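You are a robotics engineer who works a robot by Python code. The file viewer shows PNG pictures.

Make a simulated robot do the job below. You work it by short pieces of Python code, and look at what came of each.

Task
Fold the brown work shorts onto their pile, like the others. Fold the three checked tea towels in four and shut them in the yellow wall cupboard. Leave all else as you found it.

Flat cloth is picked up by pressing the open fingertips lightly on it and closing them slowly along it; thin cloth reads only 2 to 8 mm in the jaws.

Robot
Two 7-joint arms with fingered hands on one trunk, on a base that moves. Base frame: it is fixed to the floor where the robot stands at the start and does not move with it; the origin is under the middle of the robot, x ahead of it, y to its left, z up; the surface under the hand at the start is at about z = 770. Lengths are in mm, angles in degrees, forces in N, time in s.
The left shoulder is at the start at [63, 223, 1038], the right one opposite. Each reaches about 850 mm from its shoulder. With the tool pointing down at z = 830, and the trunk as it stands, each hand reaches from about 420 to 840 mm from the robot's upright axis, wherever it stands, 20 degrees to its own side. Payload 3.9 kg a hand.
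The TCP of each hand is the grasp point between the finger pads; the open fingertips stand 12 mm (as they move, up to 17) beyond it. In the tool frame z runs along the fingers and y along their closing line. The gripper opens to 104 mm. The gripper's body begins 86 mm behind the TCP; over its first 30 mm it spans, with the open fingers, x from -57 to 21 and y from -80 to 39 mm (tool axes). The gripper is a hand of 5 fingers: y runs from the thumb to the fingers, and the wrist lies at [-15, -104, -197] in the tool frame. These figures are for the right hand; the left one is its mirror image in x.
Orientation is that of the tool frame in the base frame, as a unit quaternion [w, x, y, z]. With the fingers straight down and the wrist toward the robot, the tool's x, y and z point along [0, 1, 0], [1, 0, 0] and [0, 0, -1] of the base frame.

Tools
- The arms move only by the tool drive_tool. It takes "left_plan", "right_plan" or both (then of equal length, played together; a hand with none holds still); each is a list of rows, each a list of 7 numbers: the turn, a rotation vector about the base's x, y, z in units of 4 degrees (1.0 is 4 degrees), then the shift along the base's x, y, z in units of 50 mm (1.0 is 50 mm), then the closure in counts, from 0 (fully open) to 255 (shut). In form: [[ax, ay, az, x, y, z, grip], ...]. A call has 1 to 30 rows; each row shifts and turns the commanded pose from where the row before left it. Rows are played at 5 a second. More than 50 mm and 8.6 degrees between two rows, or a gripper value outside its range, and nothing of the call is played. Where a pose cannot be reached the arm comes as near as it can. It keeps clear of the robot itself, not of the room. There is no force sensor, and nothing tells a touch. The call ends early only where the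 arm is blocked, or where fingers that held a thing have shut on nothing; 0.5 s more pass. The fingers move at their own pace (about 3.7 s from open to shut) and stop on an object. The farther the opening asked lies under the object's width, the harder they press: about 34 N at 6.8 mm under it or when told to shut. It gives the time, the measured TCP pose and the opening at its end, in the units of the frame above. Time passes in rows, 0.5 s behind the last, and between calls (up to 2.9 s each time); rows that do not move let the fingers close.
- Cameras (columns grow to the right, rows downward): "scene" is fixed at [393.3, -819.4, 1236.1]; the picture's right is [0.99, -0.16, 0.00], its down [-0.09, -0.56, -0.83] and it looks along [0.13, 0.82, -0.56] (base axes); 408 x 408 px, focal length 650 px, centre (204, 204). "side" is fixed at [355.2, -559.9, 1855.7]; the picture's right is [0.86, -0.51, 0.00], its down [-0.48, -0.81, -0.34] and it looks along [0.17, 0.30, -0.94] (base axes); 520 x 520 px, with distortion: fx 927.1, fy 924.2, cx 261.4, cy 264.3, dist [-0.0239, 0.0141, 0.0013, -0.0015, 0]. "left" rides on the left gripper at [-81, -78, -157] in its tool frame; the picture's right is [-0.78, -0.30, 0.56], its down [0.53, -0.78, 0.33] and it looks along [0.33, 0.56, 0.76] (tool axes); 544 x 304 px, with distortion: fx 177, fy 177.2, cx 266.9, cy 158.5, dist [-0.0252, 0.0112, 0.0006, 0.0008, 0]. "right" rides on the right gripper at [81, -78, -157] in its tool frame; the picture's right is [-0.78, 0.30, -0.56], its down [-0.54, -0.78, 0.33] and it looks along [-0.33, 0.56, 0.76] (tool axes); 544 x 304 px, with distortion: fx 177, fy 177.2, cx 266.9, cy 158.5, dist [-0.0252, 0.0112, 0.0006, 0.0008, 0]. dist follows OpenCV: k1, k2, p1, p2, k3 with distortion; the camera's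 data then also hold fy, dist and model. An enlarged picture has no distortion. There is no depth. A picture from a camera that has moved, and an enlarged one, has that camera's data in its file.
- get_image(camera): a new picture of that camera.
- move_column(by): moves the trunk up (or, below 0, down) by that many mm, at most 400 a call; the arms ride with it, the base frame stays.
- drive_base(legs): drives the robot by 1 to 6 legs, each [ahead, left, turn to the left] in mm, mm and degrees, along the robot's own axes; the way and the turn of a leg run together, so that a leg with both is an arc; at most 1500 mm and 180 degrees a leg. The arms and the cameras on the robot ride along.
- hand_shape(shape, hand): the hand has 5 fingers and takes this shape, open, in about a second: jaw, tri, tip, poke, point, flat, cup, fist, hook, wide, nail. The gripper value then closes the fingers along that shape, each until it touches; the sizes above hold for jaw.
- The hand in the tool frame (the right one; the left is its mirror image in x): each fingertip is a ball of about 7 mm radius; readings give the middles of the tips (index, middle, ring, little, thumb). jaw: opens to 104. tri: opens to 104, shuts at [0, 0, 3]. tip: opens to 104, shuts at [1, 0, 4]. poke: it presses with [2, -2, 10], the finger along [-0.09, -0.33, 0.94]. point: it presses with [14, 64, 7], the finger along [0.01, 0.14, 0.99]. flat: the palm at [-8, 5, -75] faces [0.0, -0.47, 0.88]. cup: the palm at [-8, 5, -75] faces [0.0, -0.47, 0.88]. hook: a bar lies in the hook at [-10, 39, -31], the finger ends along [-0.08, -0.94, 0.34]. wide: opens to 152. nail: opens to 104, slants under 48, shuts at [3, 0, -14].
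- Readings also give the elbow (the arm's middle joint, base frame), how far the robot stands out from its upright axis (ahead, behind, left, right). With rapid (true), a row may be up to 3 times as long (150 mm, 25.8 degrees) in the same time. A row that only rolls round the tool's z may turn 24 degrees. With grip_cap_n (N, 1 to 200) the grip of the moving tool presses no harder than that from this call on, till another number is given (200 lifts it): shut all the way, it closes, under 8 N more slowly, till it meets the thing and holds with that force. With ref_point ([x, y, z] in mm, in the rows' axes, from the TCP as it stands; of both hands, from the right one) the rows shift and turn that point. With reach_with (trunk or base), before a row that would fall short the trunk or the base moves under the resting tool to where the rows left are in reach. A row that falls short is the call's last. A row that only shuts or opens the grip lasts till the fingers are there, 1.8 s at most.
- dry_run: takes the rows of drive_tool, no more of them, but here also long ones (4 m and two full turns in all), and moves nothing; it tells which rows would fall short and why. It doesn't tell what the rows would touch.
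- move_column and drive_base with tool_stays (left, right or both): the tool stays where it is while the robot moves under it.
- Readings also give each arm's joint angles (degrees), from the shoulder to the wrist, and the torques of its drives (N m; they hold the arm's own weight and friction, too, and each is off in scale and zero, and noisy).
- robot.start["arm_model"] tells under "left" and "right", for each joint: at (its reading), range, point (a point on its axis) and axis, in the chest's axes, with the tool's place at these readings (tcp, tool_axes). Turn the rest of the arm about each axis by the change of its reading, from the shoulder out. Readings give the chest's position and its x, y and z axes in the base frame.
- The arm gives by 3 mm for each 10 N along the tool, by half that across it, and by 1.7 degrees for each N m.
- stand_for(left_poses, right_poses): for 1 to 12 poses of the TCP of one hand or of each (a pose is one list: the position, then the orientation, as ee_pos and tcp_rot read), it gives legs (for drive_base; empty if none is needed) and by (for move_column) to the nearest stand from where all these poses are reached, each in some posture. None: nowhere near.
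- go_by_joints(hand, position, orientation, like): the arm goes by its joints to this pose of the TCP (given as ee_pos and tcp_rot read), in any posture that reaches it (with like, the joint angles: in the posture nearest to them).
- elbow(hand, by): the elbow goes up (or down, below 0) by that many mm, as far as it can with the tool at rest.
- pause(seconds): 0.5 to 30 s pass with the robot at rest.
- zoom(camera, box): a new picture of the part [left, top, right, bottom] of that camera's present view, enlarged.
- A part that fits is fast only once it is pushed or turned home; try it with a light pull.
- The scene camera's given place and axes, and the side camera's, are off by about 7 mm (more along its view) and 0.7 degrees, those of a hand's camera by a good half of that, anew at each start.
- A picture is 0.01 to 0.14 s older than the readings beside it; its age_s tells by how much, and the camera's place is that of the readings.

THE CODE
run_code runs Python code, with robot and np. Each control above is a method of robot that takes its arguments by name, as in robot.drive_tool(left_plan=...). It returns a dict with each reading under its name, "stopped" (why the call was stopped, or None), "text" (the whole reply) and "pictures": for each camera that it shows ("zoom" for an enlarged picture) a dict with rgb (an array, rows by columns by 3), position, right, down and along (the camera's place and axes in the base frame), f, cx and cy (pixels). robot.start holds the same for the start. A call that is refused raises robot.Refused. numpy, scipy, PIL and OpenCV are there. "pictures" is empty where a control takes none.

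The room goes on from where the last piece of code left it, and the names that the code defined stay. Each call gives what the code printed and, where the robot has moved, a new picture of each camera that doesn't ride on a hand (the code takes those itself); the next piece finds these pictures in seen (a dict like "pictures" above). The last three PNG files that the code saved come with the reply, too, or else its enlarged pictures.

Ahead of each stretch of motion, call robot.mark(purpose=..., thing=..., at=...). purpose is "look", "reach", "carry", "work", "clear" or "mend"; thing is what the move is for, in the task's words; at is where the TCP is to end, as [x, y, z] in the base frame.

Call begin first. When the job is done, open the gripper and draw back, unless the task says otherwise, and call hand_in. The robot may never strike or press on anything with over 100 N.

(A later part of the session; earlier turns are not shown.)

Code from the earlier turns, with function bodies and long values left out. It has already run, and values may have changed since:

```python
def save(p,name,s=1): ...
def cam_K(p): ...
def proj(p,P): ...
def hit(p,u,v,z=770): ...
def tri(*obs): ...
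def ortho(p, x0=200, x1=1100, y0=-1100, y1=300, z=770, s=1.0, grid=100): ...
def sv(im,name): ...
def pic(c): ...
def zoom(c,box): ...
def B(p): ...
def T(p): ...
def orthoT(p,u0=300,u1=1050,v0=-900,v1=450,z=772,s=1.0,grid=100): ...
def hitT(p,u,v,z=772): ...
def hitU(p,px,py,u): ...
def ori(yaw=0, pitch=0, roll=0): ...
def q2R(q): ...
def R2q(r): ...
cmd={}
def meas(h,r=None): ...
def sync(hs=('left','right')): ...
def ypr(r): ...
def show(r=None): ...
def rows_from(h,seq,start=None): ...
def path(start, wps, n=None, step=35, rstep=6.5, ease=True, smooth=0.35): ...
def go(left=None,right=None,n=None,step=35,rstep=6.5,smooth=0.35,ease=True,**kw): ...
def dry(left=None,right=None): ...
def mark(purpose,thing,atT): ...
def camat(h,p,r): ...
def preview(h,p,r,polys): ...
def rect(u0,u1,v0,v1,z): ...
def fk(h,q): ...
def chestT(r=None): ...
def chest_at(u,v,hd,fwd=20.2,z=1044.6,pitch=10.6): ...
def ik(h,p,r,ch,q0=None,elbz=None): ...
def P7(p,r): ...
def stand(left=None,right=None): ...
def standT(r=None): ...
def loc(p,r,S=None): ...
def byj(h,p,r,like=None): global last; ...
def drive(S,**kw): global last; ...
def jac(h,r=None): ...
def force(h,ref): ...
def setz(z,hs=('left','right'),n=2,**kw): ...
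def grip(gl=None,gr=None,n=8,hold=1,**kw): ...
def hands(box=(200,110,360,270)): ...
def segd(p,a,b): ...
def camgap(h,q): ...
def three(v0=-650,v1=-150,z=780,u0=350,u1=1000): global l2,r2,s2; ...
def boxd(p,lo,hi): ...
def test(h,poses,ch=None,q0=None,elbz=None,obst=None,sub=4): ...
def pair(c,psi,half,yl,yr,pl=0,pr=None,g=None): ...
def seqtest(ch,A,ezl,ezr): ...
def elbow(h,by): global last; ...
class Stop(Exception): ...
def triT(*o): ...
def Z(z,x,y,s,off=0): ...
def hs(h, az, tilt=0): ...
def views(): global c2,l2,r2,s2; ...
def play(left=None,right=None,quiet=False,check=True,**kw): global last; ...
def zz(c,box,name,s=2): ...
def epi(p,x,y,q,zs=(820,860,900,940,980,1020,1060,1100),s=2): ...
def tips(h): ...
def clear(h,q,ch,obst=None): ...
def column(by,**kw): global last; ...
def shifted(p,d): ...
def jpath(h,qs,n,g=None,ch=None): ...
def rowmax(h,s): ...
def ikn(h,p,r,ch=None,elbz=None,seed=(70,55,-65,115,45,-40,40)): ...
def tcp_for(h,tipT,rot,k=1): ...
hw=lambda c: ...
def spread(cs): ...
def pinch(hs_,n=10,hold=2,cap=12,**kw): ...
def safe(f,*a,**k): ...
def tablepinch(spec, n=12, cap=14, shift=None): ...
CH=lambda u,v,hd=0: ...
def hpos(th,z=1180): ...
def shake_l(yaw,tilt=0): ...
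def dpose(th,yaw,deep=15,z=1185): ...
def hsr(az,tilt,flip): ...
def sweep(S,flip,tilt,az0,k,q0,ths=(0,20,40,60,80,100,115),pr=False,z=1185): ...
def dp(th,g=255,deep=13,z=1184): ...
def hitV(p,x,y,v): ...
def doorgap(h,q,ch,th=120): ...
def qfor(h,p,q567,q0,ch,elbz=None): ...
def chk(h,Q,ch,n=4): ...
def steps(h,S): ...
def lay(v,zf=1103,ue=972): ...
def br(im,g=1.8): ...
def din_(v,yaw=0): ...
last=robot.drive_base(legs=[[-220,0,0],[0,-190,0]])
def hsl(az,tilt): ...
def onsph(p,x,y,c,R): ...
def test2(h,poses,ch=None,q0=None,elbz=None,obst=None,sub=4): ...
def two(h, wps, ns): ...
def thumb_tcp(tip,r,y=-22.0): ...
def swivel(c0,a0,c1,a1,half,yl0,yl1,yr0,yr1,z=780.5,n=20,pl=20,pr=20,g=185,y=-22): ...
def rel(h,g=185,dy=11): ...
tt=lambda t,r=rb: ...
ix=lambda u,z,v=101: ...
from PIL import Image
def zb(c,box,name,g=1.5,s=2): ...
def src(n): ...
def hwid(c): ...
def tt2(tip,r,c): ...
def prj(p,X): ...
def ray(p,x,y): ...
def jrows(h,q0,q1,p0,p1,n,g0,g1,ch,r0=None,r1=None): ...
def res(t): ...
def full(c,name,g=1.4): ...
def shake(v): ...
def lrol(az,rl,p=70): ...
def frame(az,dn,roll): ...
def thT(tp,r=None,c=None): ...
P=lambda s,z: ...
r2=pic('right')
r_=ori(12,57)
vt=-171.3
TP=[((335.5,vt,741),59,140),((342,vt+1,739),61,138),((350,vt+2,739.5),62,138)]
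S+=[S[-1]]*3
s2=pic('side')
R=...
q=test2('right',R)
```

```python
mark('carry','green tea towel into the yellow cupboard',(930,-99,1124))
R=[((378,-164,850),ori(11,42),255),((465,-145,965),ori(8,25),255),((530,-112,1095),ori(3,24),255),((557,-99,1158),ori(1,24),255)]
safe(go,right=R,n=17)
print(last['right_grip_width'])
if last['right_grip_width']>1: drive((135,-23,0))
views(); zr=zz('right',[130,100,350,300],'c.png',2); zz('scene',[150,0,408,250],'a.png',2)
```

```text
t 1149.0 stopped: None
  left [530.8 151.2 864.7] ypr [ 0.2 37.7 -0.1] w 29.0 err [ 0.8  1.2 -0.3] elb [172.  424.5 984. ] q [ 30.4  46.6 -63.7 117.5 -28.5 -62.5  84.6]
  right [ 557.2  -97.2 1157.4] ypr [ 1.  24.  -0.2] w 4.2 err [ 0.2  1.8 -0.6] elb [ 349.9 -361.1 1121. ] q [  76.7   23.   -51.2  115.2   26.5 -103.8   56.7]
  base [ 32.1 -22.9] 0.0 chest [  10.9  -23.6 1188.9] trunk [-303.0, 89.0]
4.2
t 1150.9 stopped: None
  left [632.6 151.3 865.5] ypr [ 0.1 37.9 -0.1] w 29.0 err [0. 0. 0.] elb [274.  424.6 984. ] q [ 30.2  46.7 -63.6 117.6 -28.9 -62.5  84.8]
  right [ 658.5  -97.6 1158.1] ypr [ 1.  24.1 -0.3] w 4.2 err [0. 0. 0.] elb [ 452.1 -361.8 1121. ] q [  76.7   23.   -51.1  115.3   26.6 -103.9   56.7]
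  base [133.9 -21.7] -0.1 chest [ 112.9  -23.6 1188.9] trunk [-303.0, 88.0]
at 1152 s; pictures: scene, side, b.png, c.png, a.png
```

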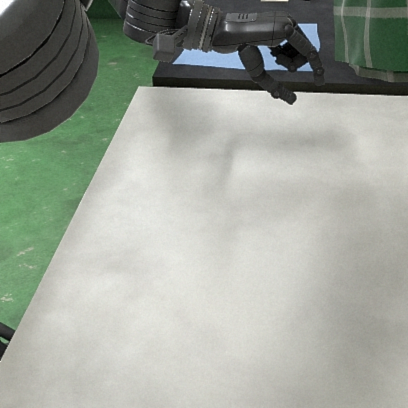

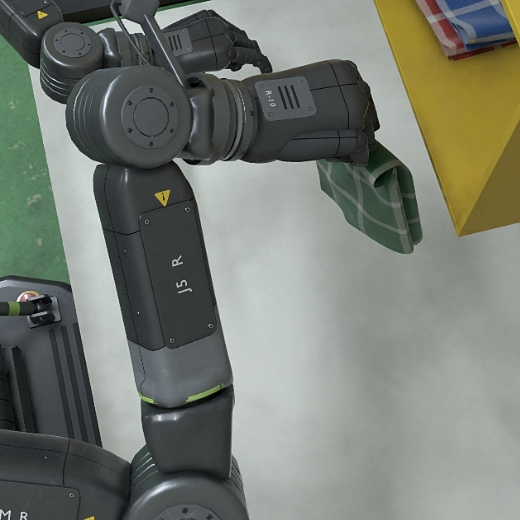

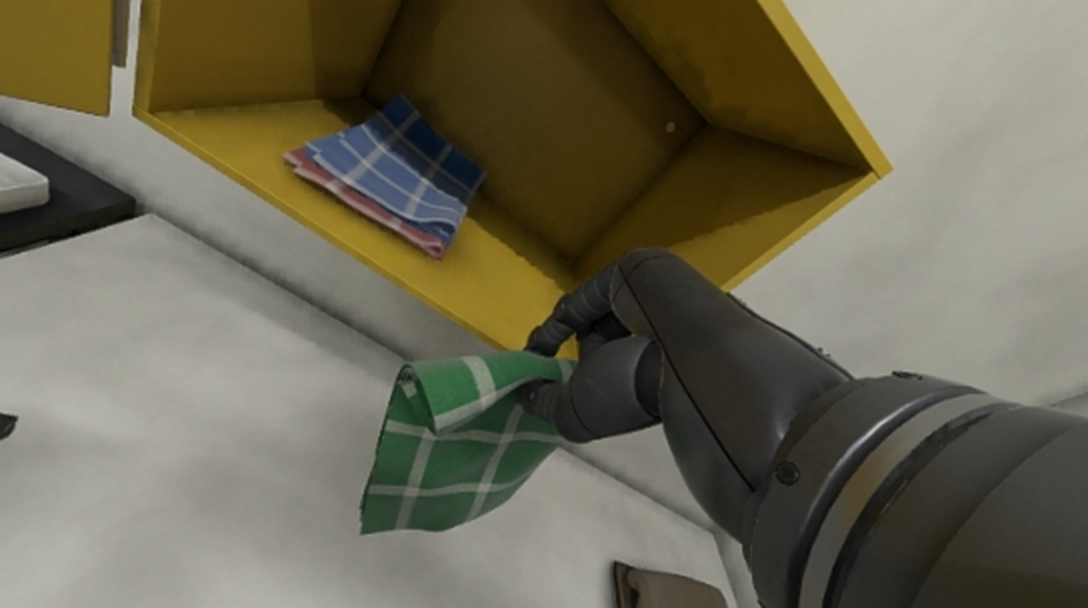

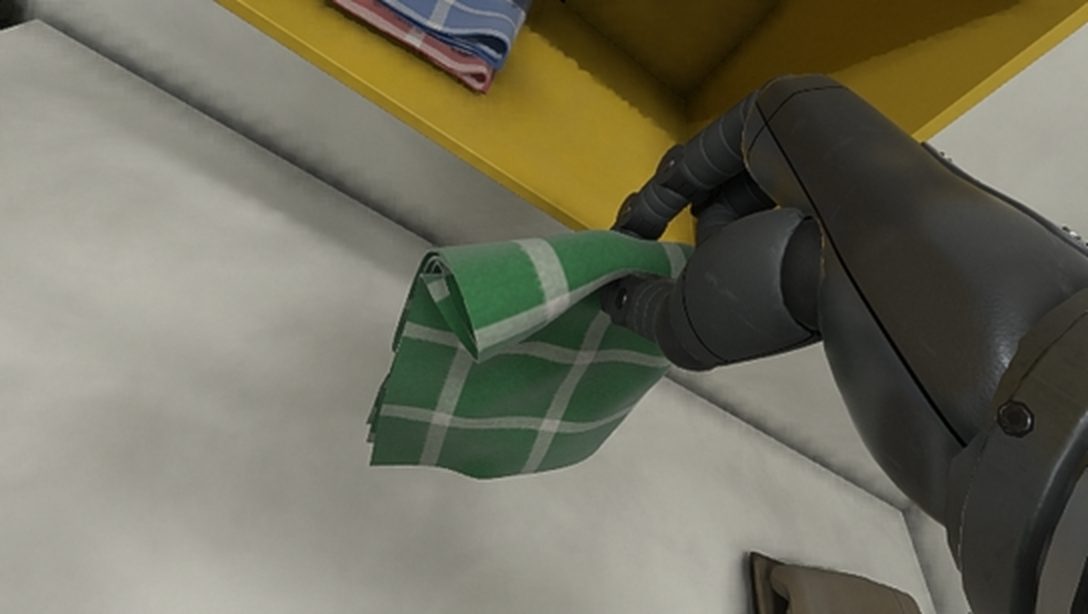

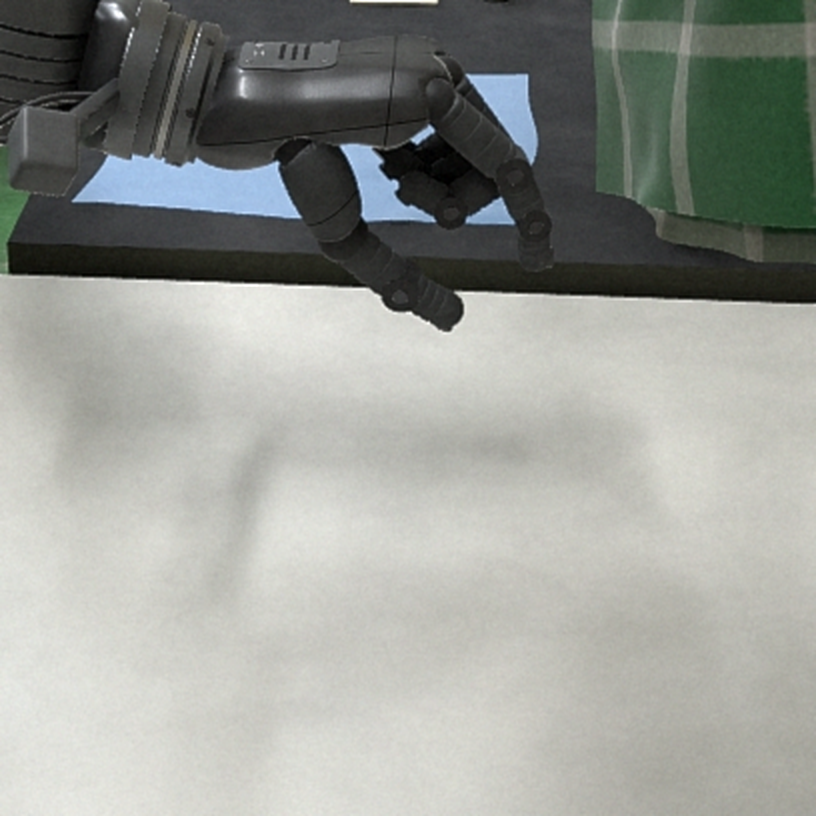

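```python
zs=zz('side',[290,115,440,265],'a.png',2); l2=pic('left'); save(l2,'b.png',2); zr=zz('right',[170,150,310,280],'c.png',2); print(tips('right')[[0,4]])
print(hitT(zs,0,0,1000))
```

```text
[[ 667.1  -91.6 1157.9]
 [ 652.2  -98.5 1152.9]]
[ 645.4   18.7 1000. ]
at 1154 s; pictures: a.png, b.png, c.png
```

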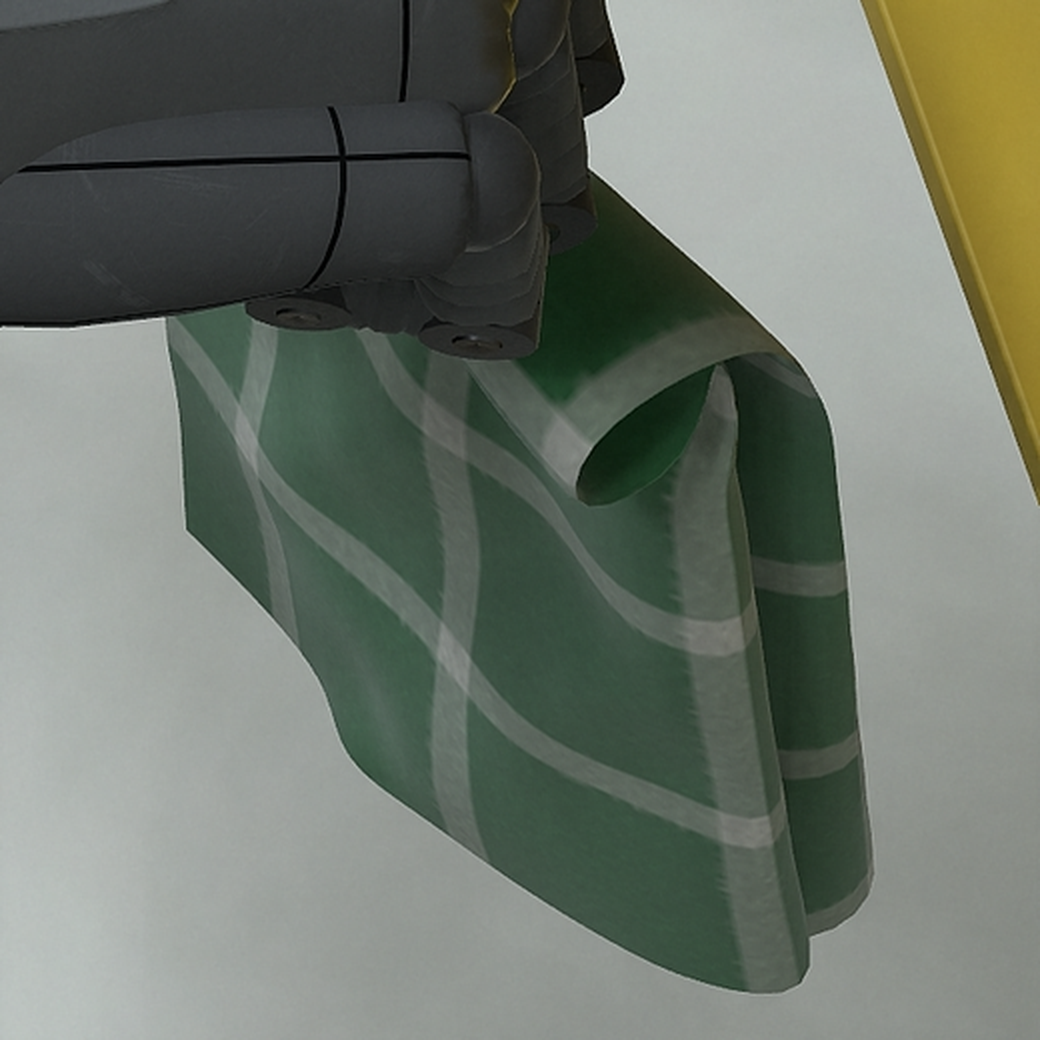

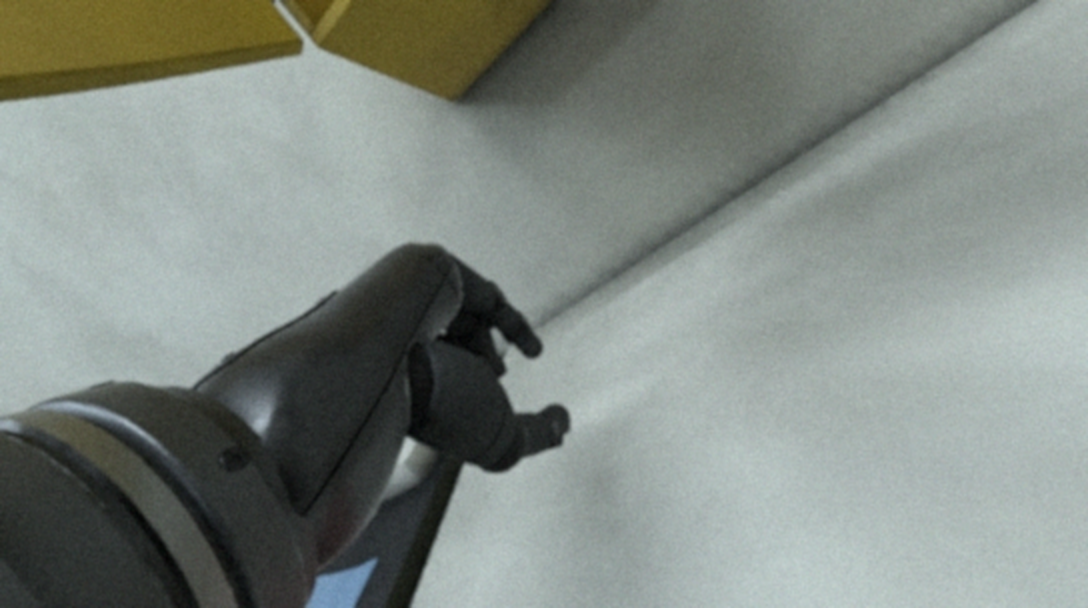

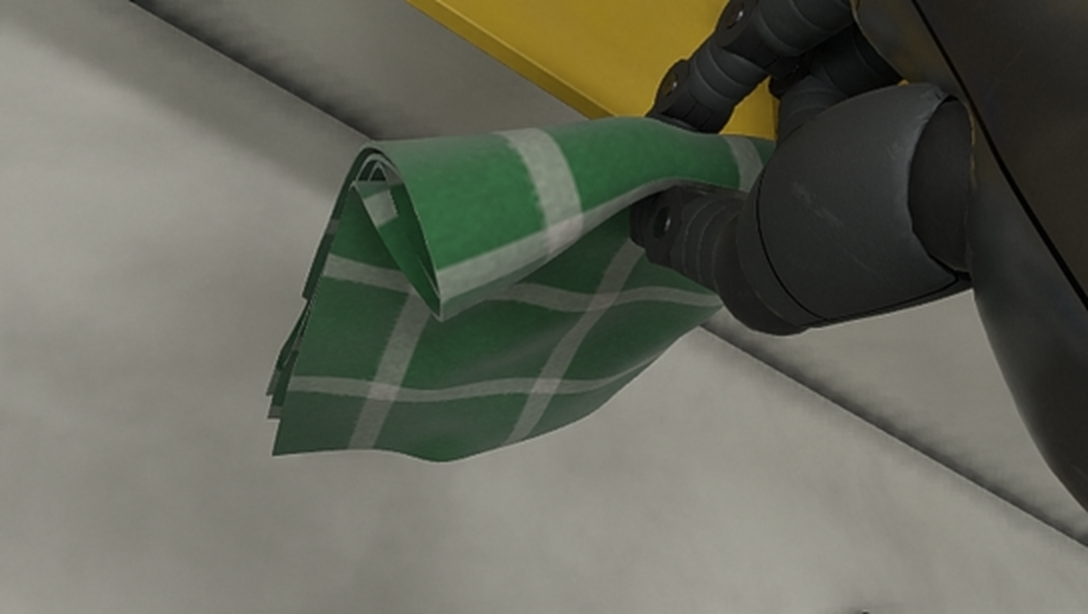

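```python
cmd['right']=(cmd['right'][0],cmd['right'][1],255)
print(robot.start['arm_model']['right'] if False else '')
R2=[((712,-99,1153),ori(-12,24),255),((760,-99,1147),ori(-20,24),255),((835,-99,1136),ori(-24,24),255),((918,-99,1125),ori(-24,24),255),((965,-99,1140),ori(-10,40),200)]
test2('right',R2)
S=path(cmd['right'],R2[:3],12)
print(robot.dry_run(right_plan=rows_from('right',S))['text'][:600])
```

```text
r [ 712.  -99. 1153.] e 0.0 q [  79.   17.  -56.  101.   18. -105.   61.] elb [ 465. -325. 1133.] cam 107 cup/table [ 60 279] door 158
   r [ 760.  -99. 1147.] e 0.0 q [  82.   12.  -58.   86.   14. -102.   64.] elb [ 473. -295. 1144.] cam 107 cup/table [ 39 295] door 115
   r [ 835.  -99. 1136.] e 0.0 q [ 85.   4. -59.  62.  11. -89.  63.] elb [ 479. -250. 1163.] cam 107 cup/table [ 33 308] door 99
   r [ 918.  -99. 1125.] e 4.3 q [ 97. -15. -64.   7.  18. -57.  58.] elb [ 461. -140. 1226.] cam 107 cup/table [ 26 331] door 107
   r [ 965.  -99. 1140.] e 1.8 q [ 93. -10. -72.  13.  13. -36.  62.] elb [ 471. -172. 1202.] cam 107 cup/table [ 25 362] door 141
every row is in reach
right fingertips at the last pose, as now bent (base frame): [[786.0, -328.0, 1136.0], [751.0, -317.0, 1188.0], [736.0, -327.0, 1194.0], [726.0, -334.0, 1198.0], [770.0, -323.0, 1131.0]]
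at 1154 s; pictures: scene, side
```

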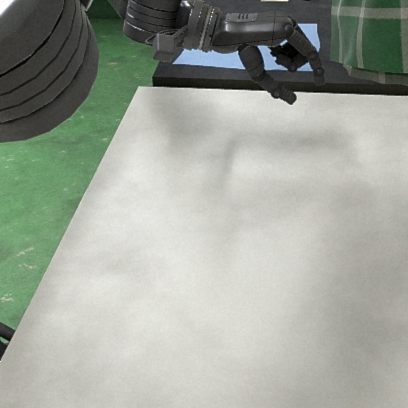

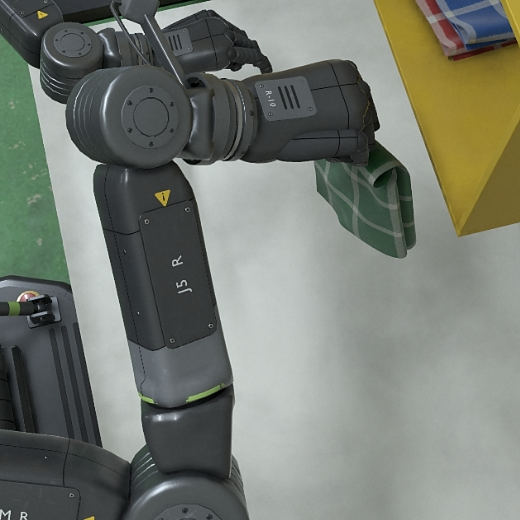

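```python
R2=[((712,-99,1153),ori(-12,24),255),((760,-99,1147),ori(-19,25),255),((835,-99,1136),ori(-21,26),255),((914,-99,1125),ori(-19,29),255),((960,-99,1140),ori(-2,42),200)]
test2('right',R2)
S=path(cmd['right'],R2,24)
print(robot.dry_run(right_plan=rows_from('right',S))['text'][:600])
```

```text
r [ 712.  -99. 1153.] e 0.0 q [  79.   17.  -56.  101.   18. -105.   61.] elb [ 465. -325. 1133.] cam 107 cup/table [ 60 279] door 158
   r [ 760.  -99. 1147.] e 0.0 q [  81.   12.  -58.   87.   13. -101.   64.] elb [ 472. -298. 1142.] cam 107 cup/table [ 39 295] door 117
   r [ 835.  -99. 1136.] e 0.0 q [ 84.   6. -60.  65.  11. -87.  63.] elb [ 478. -262. 1156.] cam 107 cup/table [ 32 304] door 102
   r [ 914.  -99. 1125.] e 0.0 q [ 89.  -4. -61.  34.   9. -64.  60.] elb [ 477. -203. 1184.] cam 107 cup/table [ 33 321] door 107
   r [ 960.  -99. 1140.] e 0.0 q [ 87.   1. -62.  34.   8. -37.  56.] elb [ 479. -234. 1170.] cam 107 cup/table [ 15 330] door 135
every row is in reach
right fingertips at the last pose, as now bent (base frame): [[905.0, -358.0, 1142.0], [855.0, -357.0, 1182.0], [843.0, -371.0, 1186.0], [836.0, -381.0, 1189.0], [891.0, -361.0, 1133.0]]
at 1154 s; pictures: scene, side
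```

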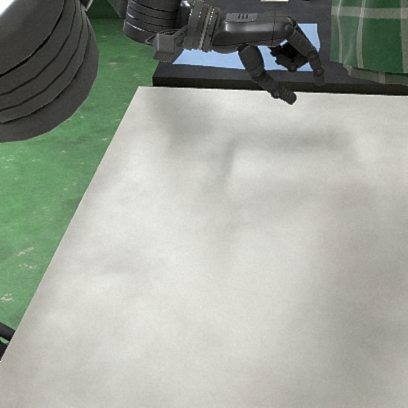

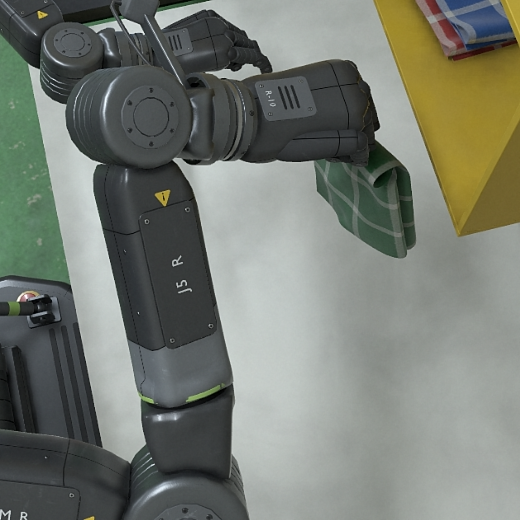

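```python
safe(go,right=R2[:3],n=13)
views(); zr=zz('right',[110,100,350,304],'c.png',2); sv(br(np.array(Image.open('c.png')),1.4),'c.png'); sv(br(orthoT(r2,680,1010,-220,140,1110,3,50),1.4),'a.png')
```

```text
t 1156.8 stopped: None
  left [632.9 151.6 865.1] ypr [ 0.3 38.  -0. ] w 29.0 err [ 0.3  0.3 -0.4] elb [274.  424.6 984. ] q [ 30.2  46.7 -63.6 117.6 -28.9 -62.5  84.8]
  right [ 835.6  -98.8 1135.8] ypr [-20.7  26.    0. ] w 4.2 err [ 0.6  0.2 -0.2] elb [ 477.9 -263.8 1154. ] q [ 83.9   5.8 -58.9  65.8   9.9 -87.6  62. ]
  base [133.8 -21.8] -0.1 chest [ 113.7  -23.2 1188.9] trunk [-303.0, 88.0]
at 1157 s; pictures: scene, side, b.png, c.png, a.png
```

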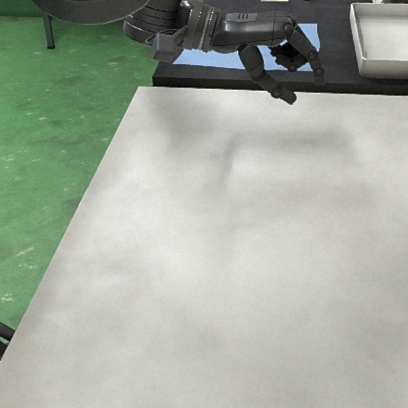

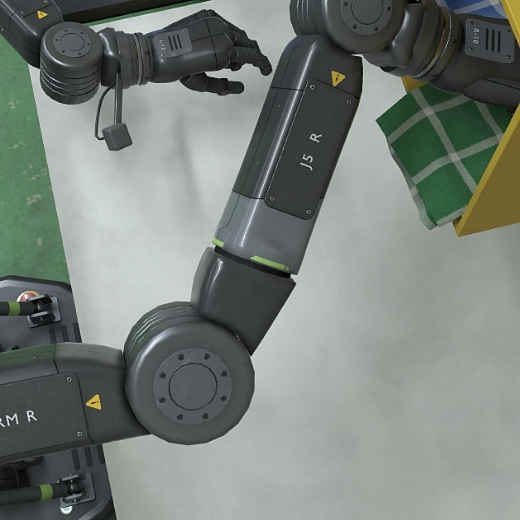

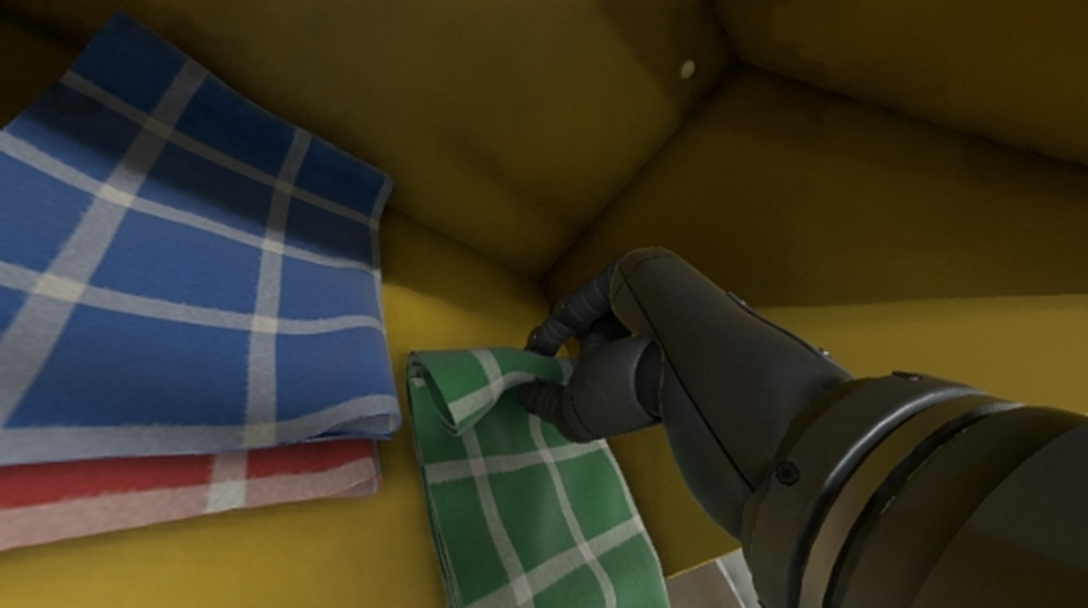

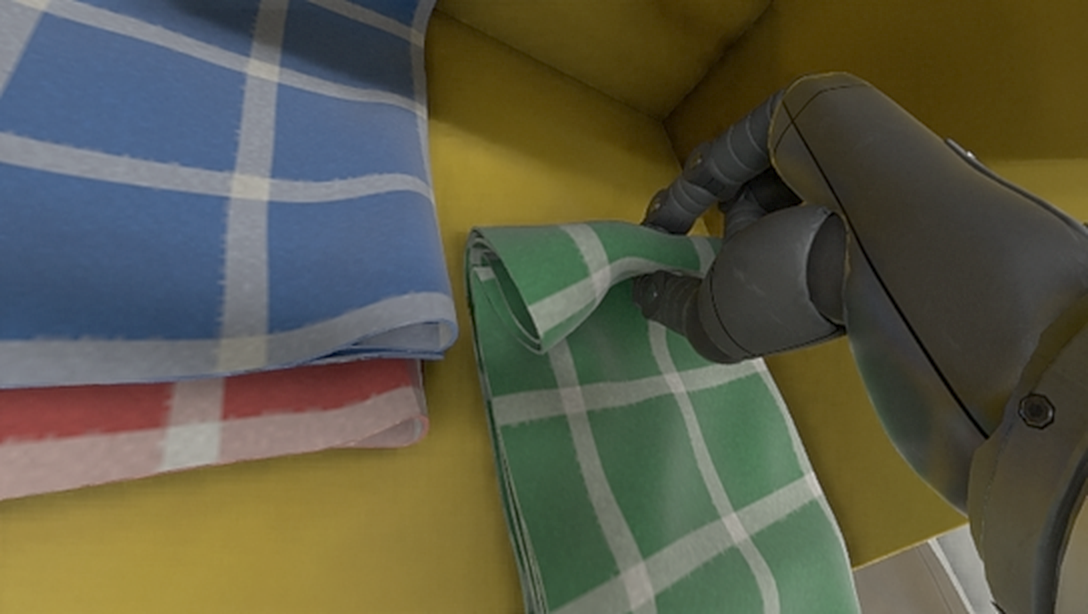

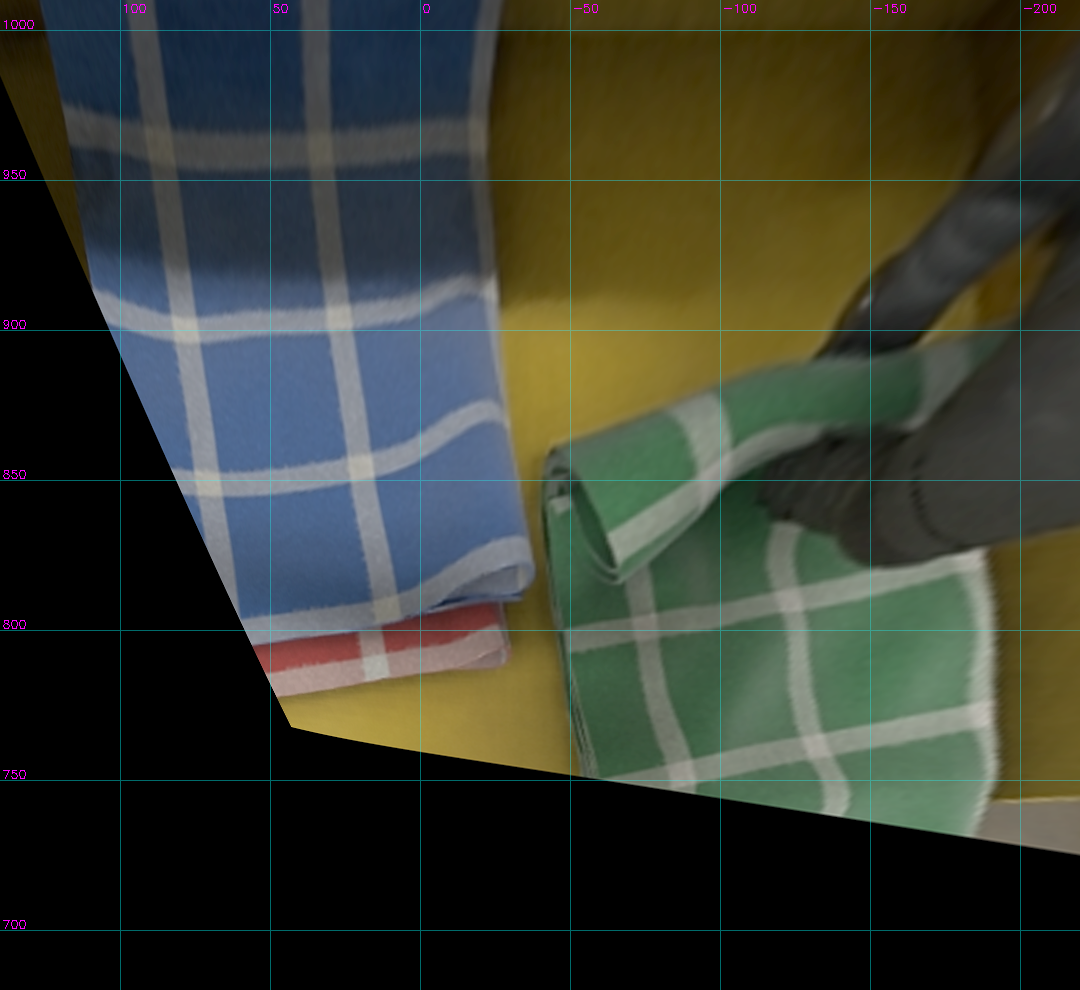

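```python
R3=[((914,-96,1125),ori(-21,29),255)]
test2('right',R3)
safe(go,right=R3,n=7)
views(); zr=zz('right',[110,100,350,304],'c.png',2); sv(br(np.array(Image.open('c.png')),1.5),'c.png')
zs=zz('side',[380,40,520,240],'a.png',2); sv(orthoT(zs,700,900,-220,40,1110,3,25),'a.png'); print(tips('right')[[0,4]])
```

```text
r [ 914.  -96. 1125.] e 0.0 q [ 90.  -6. -60.  31.   8. -65.  61.] elb [ 476. -191. 1188.] cam 107 cup/table [ 36 319] door 104
t 1158.9 stopped: None
  left [633.  151.6 865.1] ypr [ 0.3 38.  -0. ] w 29.0 err [ 0.4  0.3 -0.4] elb [274.  424.6 983. ] q [ 30.3  46.7 -63.6 117.7 -28.8 -62.6  84.7]
  right [ 914.7  -95.3 1125.5] ypr [-20.9  29.    0. ] w 4.5 err [0.7 0.7 0.5] elb [ 475.9 -195.7 1194. ] q [ 91.5  -5.9 -66.1  30.5  12.9 -64.4  62.9]
  base [133.8 -21.8] -0.1 chest [ 113.7  -22.9 1188.4] trunk [-303.0, 88.0]
[[ 924.9  -92.9 1126.1]
 [ 909.2  -95.2 1119.7]]
at 1159 s; pictures: scene, side, b.png, c.png, a.png
```

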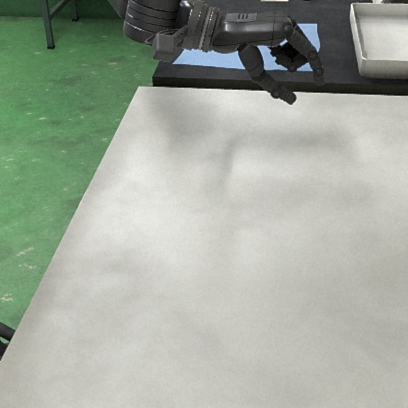

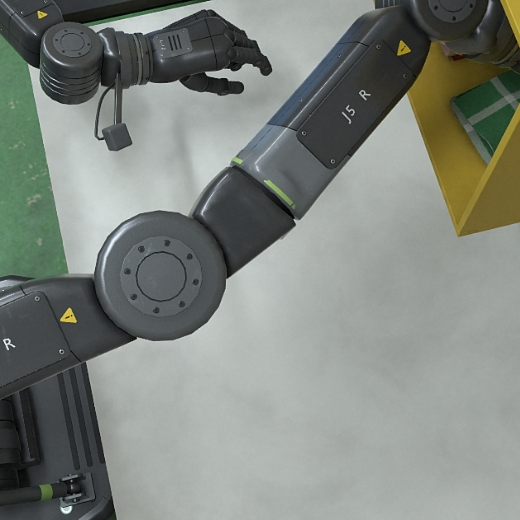

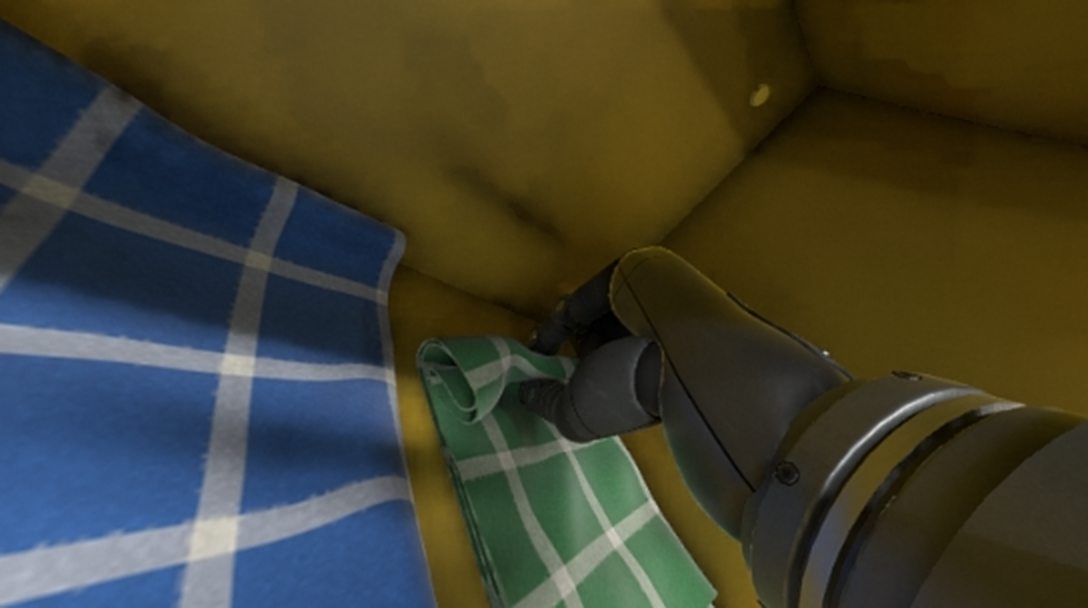

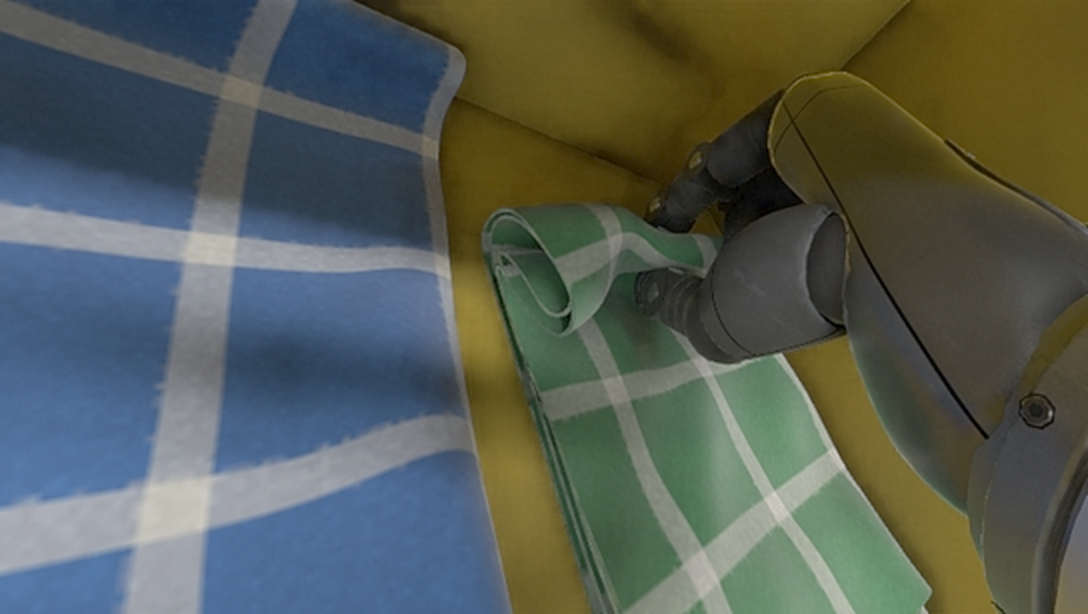

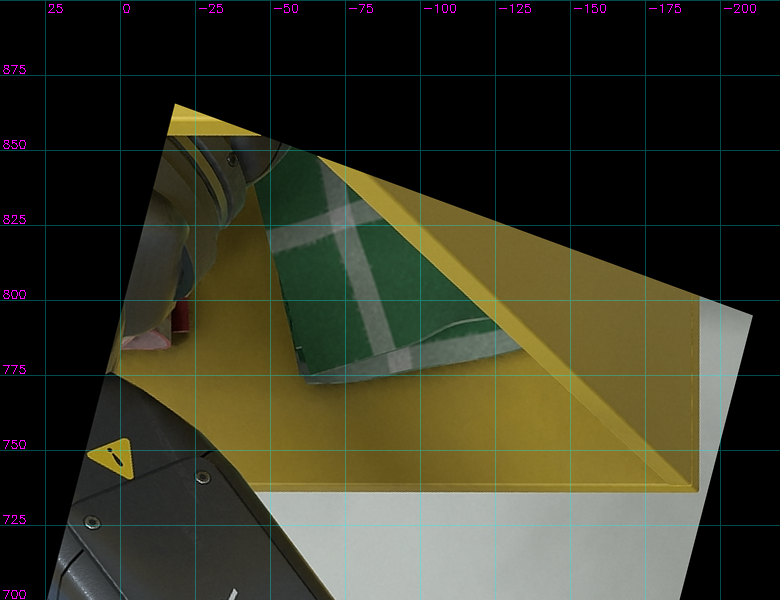

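```python
mark('clear','green tea towel',(965,-85,1148))
TP=[((911,-95,1121),-19,32,205),((930,-90,1125),-12,38,200),((951,-84,1131),-5,44,200)]
W=[(tt2(np.array(t,float),ori(y,p),c),ori(y,p),c) for t,y,p,c in TP]
test2('right',W); print([(w[0]+w[1].apply([0,hwid(w[2]),3])).round() for w in W])
S=two('right',W,[4,3,4]); print(steps('right',S))
safe(play,right=S)
views(); zr=zz('right',[110,100,350,304],'c.png',2); sv(br(np.array(Image.open('c.png')),1.6),'c.png'); print(tips('right')[[0,4]])
```

```text
r [ 923.  -99. 1133.] e 0.0 q [ 91.  -4. -67.  32.  12. -61.  63.] elb [ 478. -201. 1192.] cam 107 cup/table [ 34 352] door 127
   r [ 942.  -93. 1138.] e 0.0 q [ 90.  -2. -68.  33.   9. -51.  64.] elb [ 479. -213. 1184.] cam 107 cup/table [ 34 344] door 132
   r [ 962.  -85. 1146.] e 0.0 q [ 89.  -2. -69.  30.   6. -39.  65.] elb [ 479. -215. 1181.] cam 107 cup/table [ 33 341] door 136
[array([ 938., -104., 1139.]), array([ 958.,  -96., 1147.]), array([ 977.,  -86., 1156.])]
(np.float64(4.1), np.float64(8.7))
t 1162.4 stopped: None
  left [633.  151.6 865. ] ypr [ 0.2 37.8 -0. ] w 29.0 err [ 0.4  0.3 -0.5] elb [274.  424.6 983. ] q [ 30.3  46.8 -63.6 117.8 -28.8 -62.6  84.7]
  right [ 962.3  -85.2 1145.7] ypr [-5. 44. -0.] w 20.8 err [ 0.4 -0.2  0. ] elb [ 479.3 -221.8 1193. ] q [ 92.   -1.1 -80.6  30.4  13.1 -38.6  70.3]
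  base [133.8 -21.8] -0.1 chest [ 114.2  -23.1 1188.4] trunk [-303.0, 88.0]
[[ 977.9  -86.5 1155.7]
 [ 950.3  -84.6 1129.9]]
at 1162 s; pictures: scene, side, a.png, b.png, c.png
```

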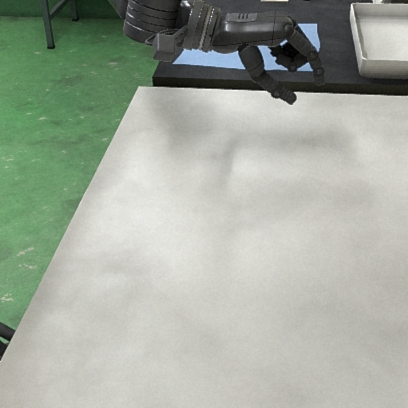

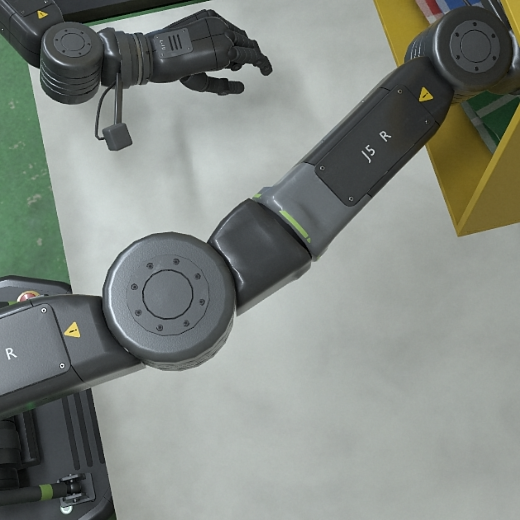

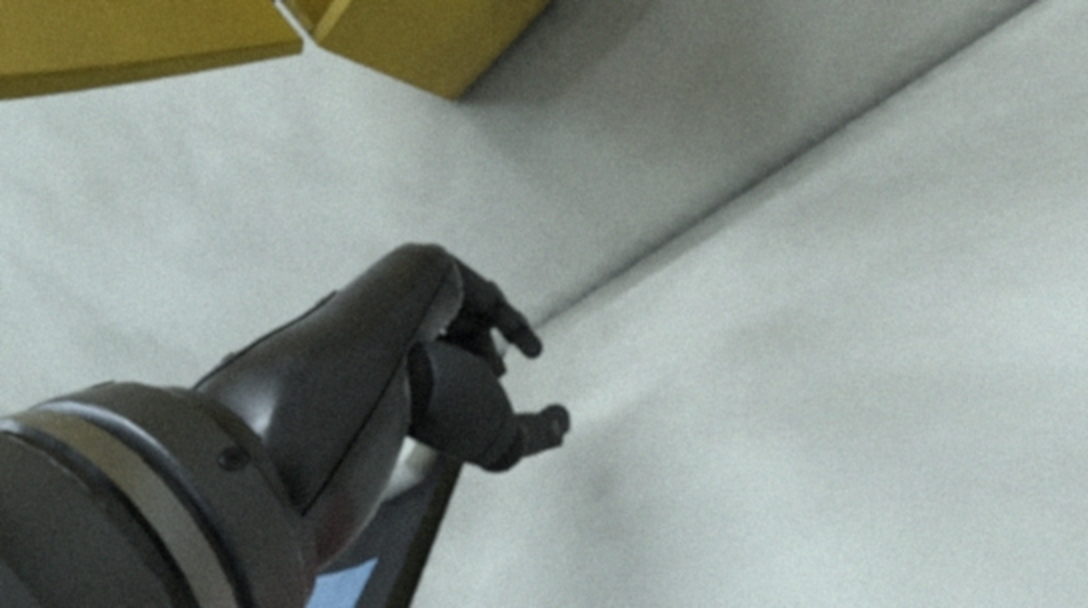

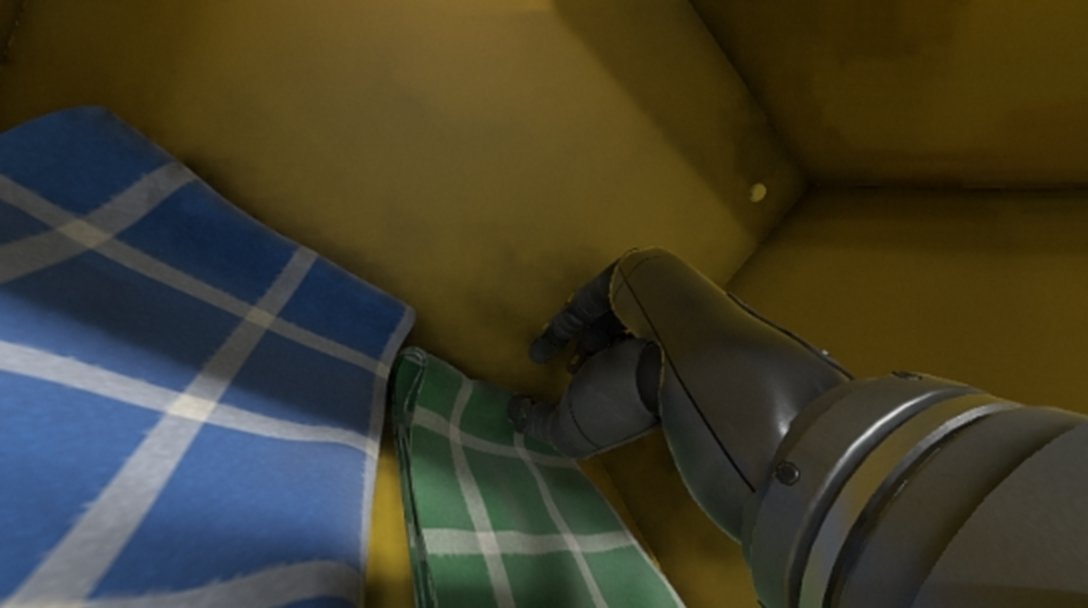

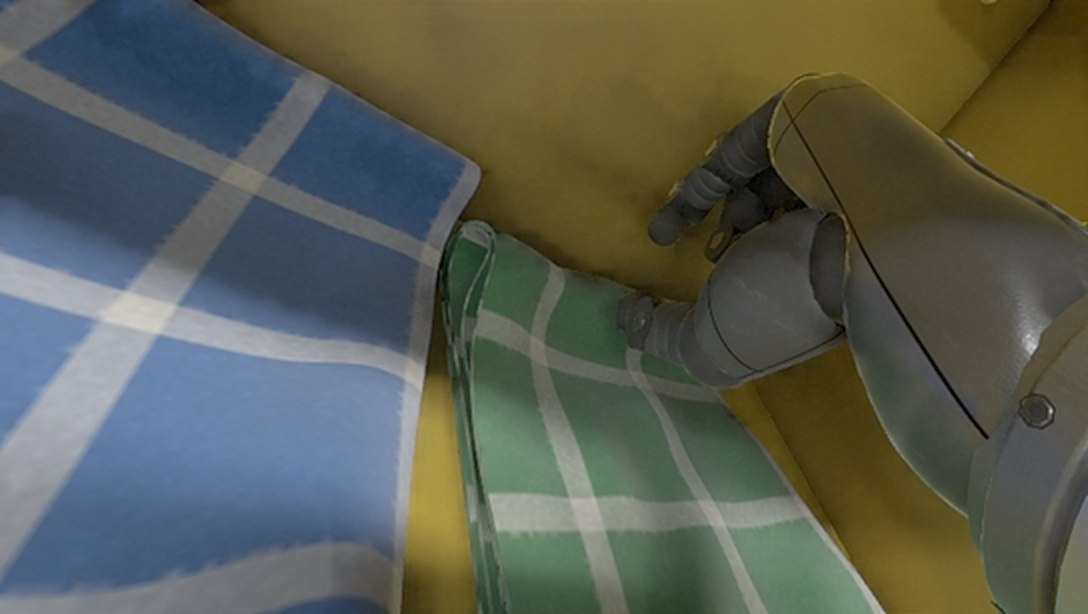

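```python
mark('clear','green tea towel',(760,-92,1195))
R=[((955,-86,1180),ori(-4,44),195),((870,-90,1193),ori(-2,43),190),((765,-92,1195),ori(0,40),185)]
test2('right',R)
safe(go,right=R,n=10)
r4=pic('right'); save(r4,'b.png',2)
zr=zz('right',[150,90,330,230],'c.png',2); sv(br(np.array(Image.open('c.png')),1.4),'c.png')
sv(br(orthoT(r4,720,1010,-200,180,1112,3,50),1.4),'a.png')
```

```text
r [ 955.  -86. 1180.] e 0.0 q [ 95.   1. -79.  35.  17. -41.  66.] elb [ 480. -233. 1208.] cam 107 cup/table [ 31 357] door 141
   r [ 870.  -90. 1193.] e 0.0 q [ 94.  18. -79.  72.  17. -60.  70.] elb [ 470. -327. 1204.] cam 107 cup/table [ 24 360] door 129
   r [ 765.  -92. 1195.] e 0.0 q [ 94.  28. -77. 100.  22. -77.  72.] elb [ 451. -381. 1207.] cam 107 cup/table [ 21 346] door 136
t 1165.4 stopped: None
  left [633.1 151.2 865.1] ypr [ 0.2 37.9 -0.1] w 29.0 err [ 0.5 -0.1 -0.4] elb [274.  424.6 984. ] q [ 30.2  46.6 -63.7 117.4 -28.9 -62.4  84.9]
  right [ 766.   -91.9 1195.2] ypr [ 0.  40.   0.1] w 26.8 err [1.  0.1 0.2] elb [ 450.6 -382.  1207.9] q [ 94.5  27.6 -77.3  99.3  21.9 -76.5  72.6]
  base [133.8 -21.8] -0.1 chest [ 113.2  -23.7 1189.7] trunk [-303.0, 88.0]
at 1165 s; pictures: scene, side, b.png, c.png, a.png
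```

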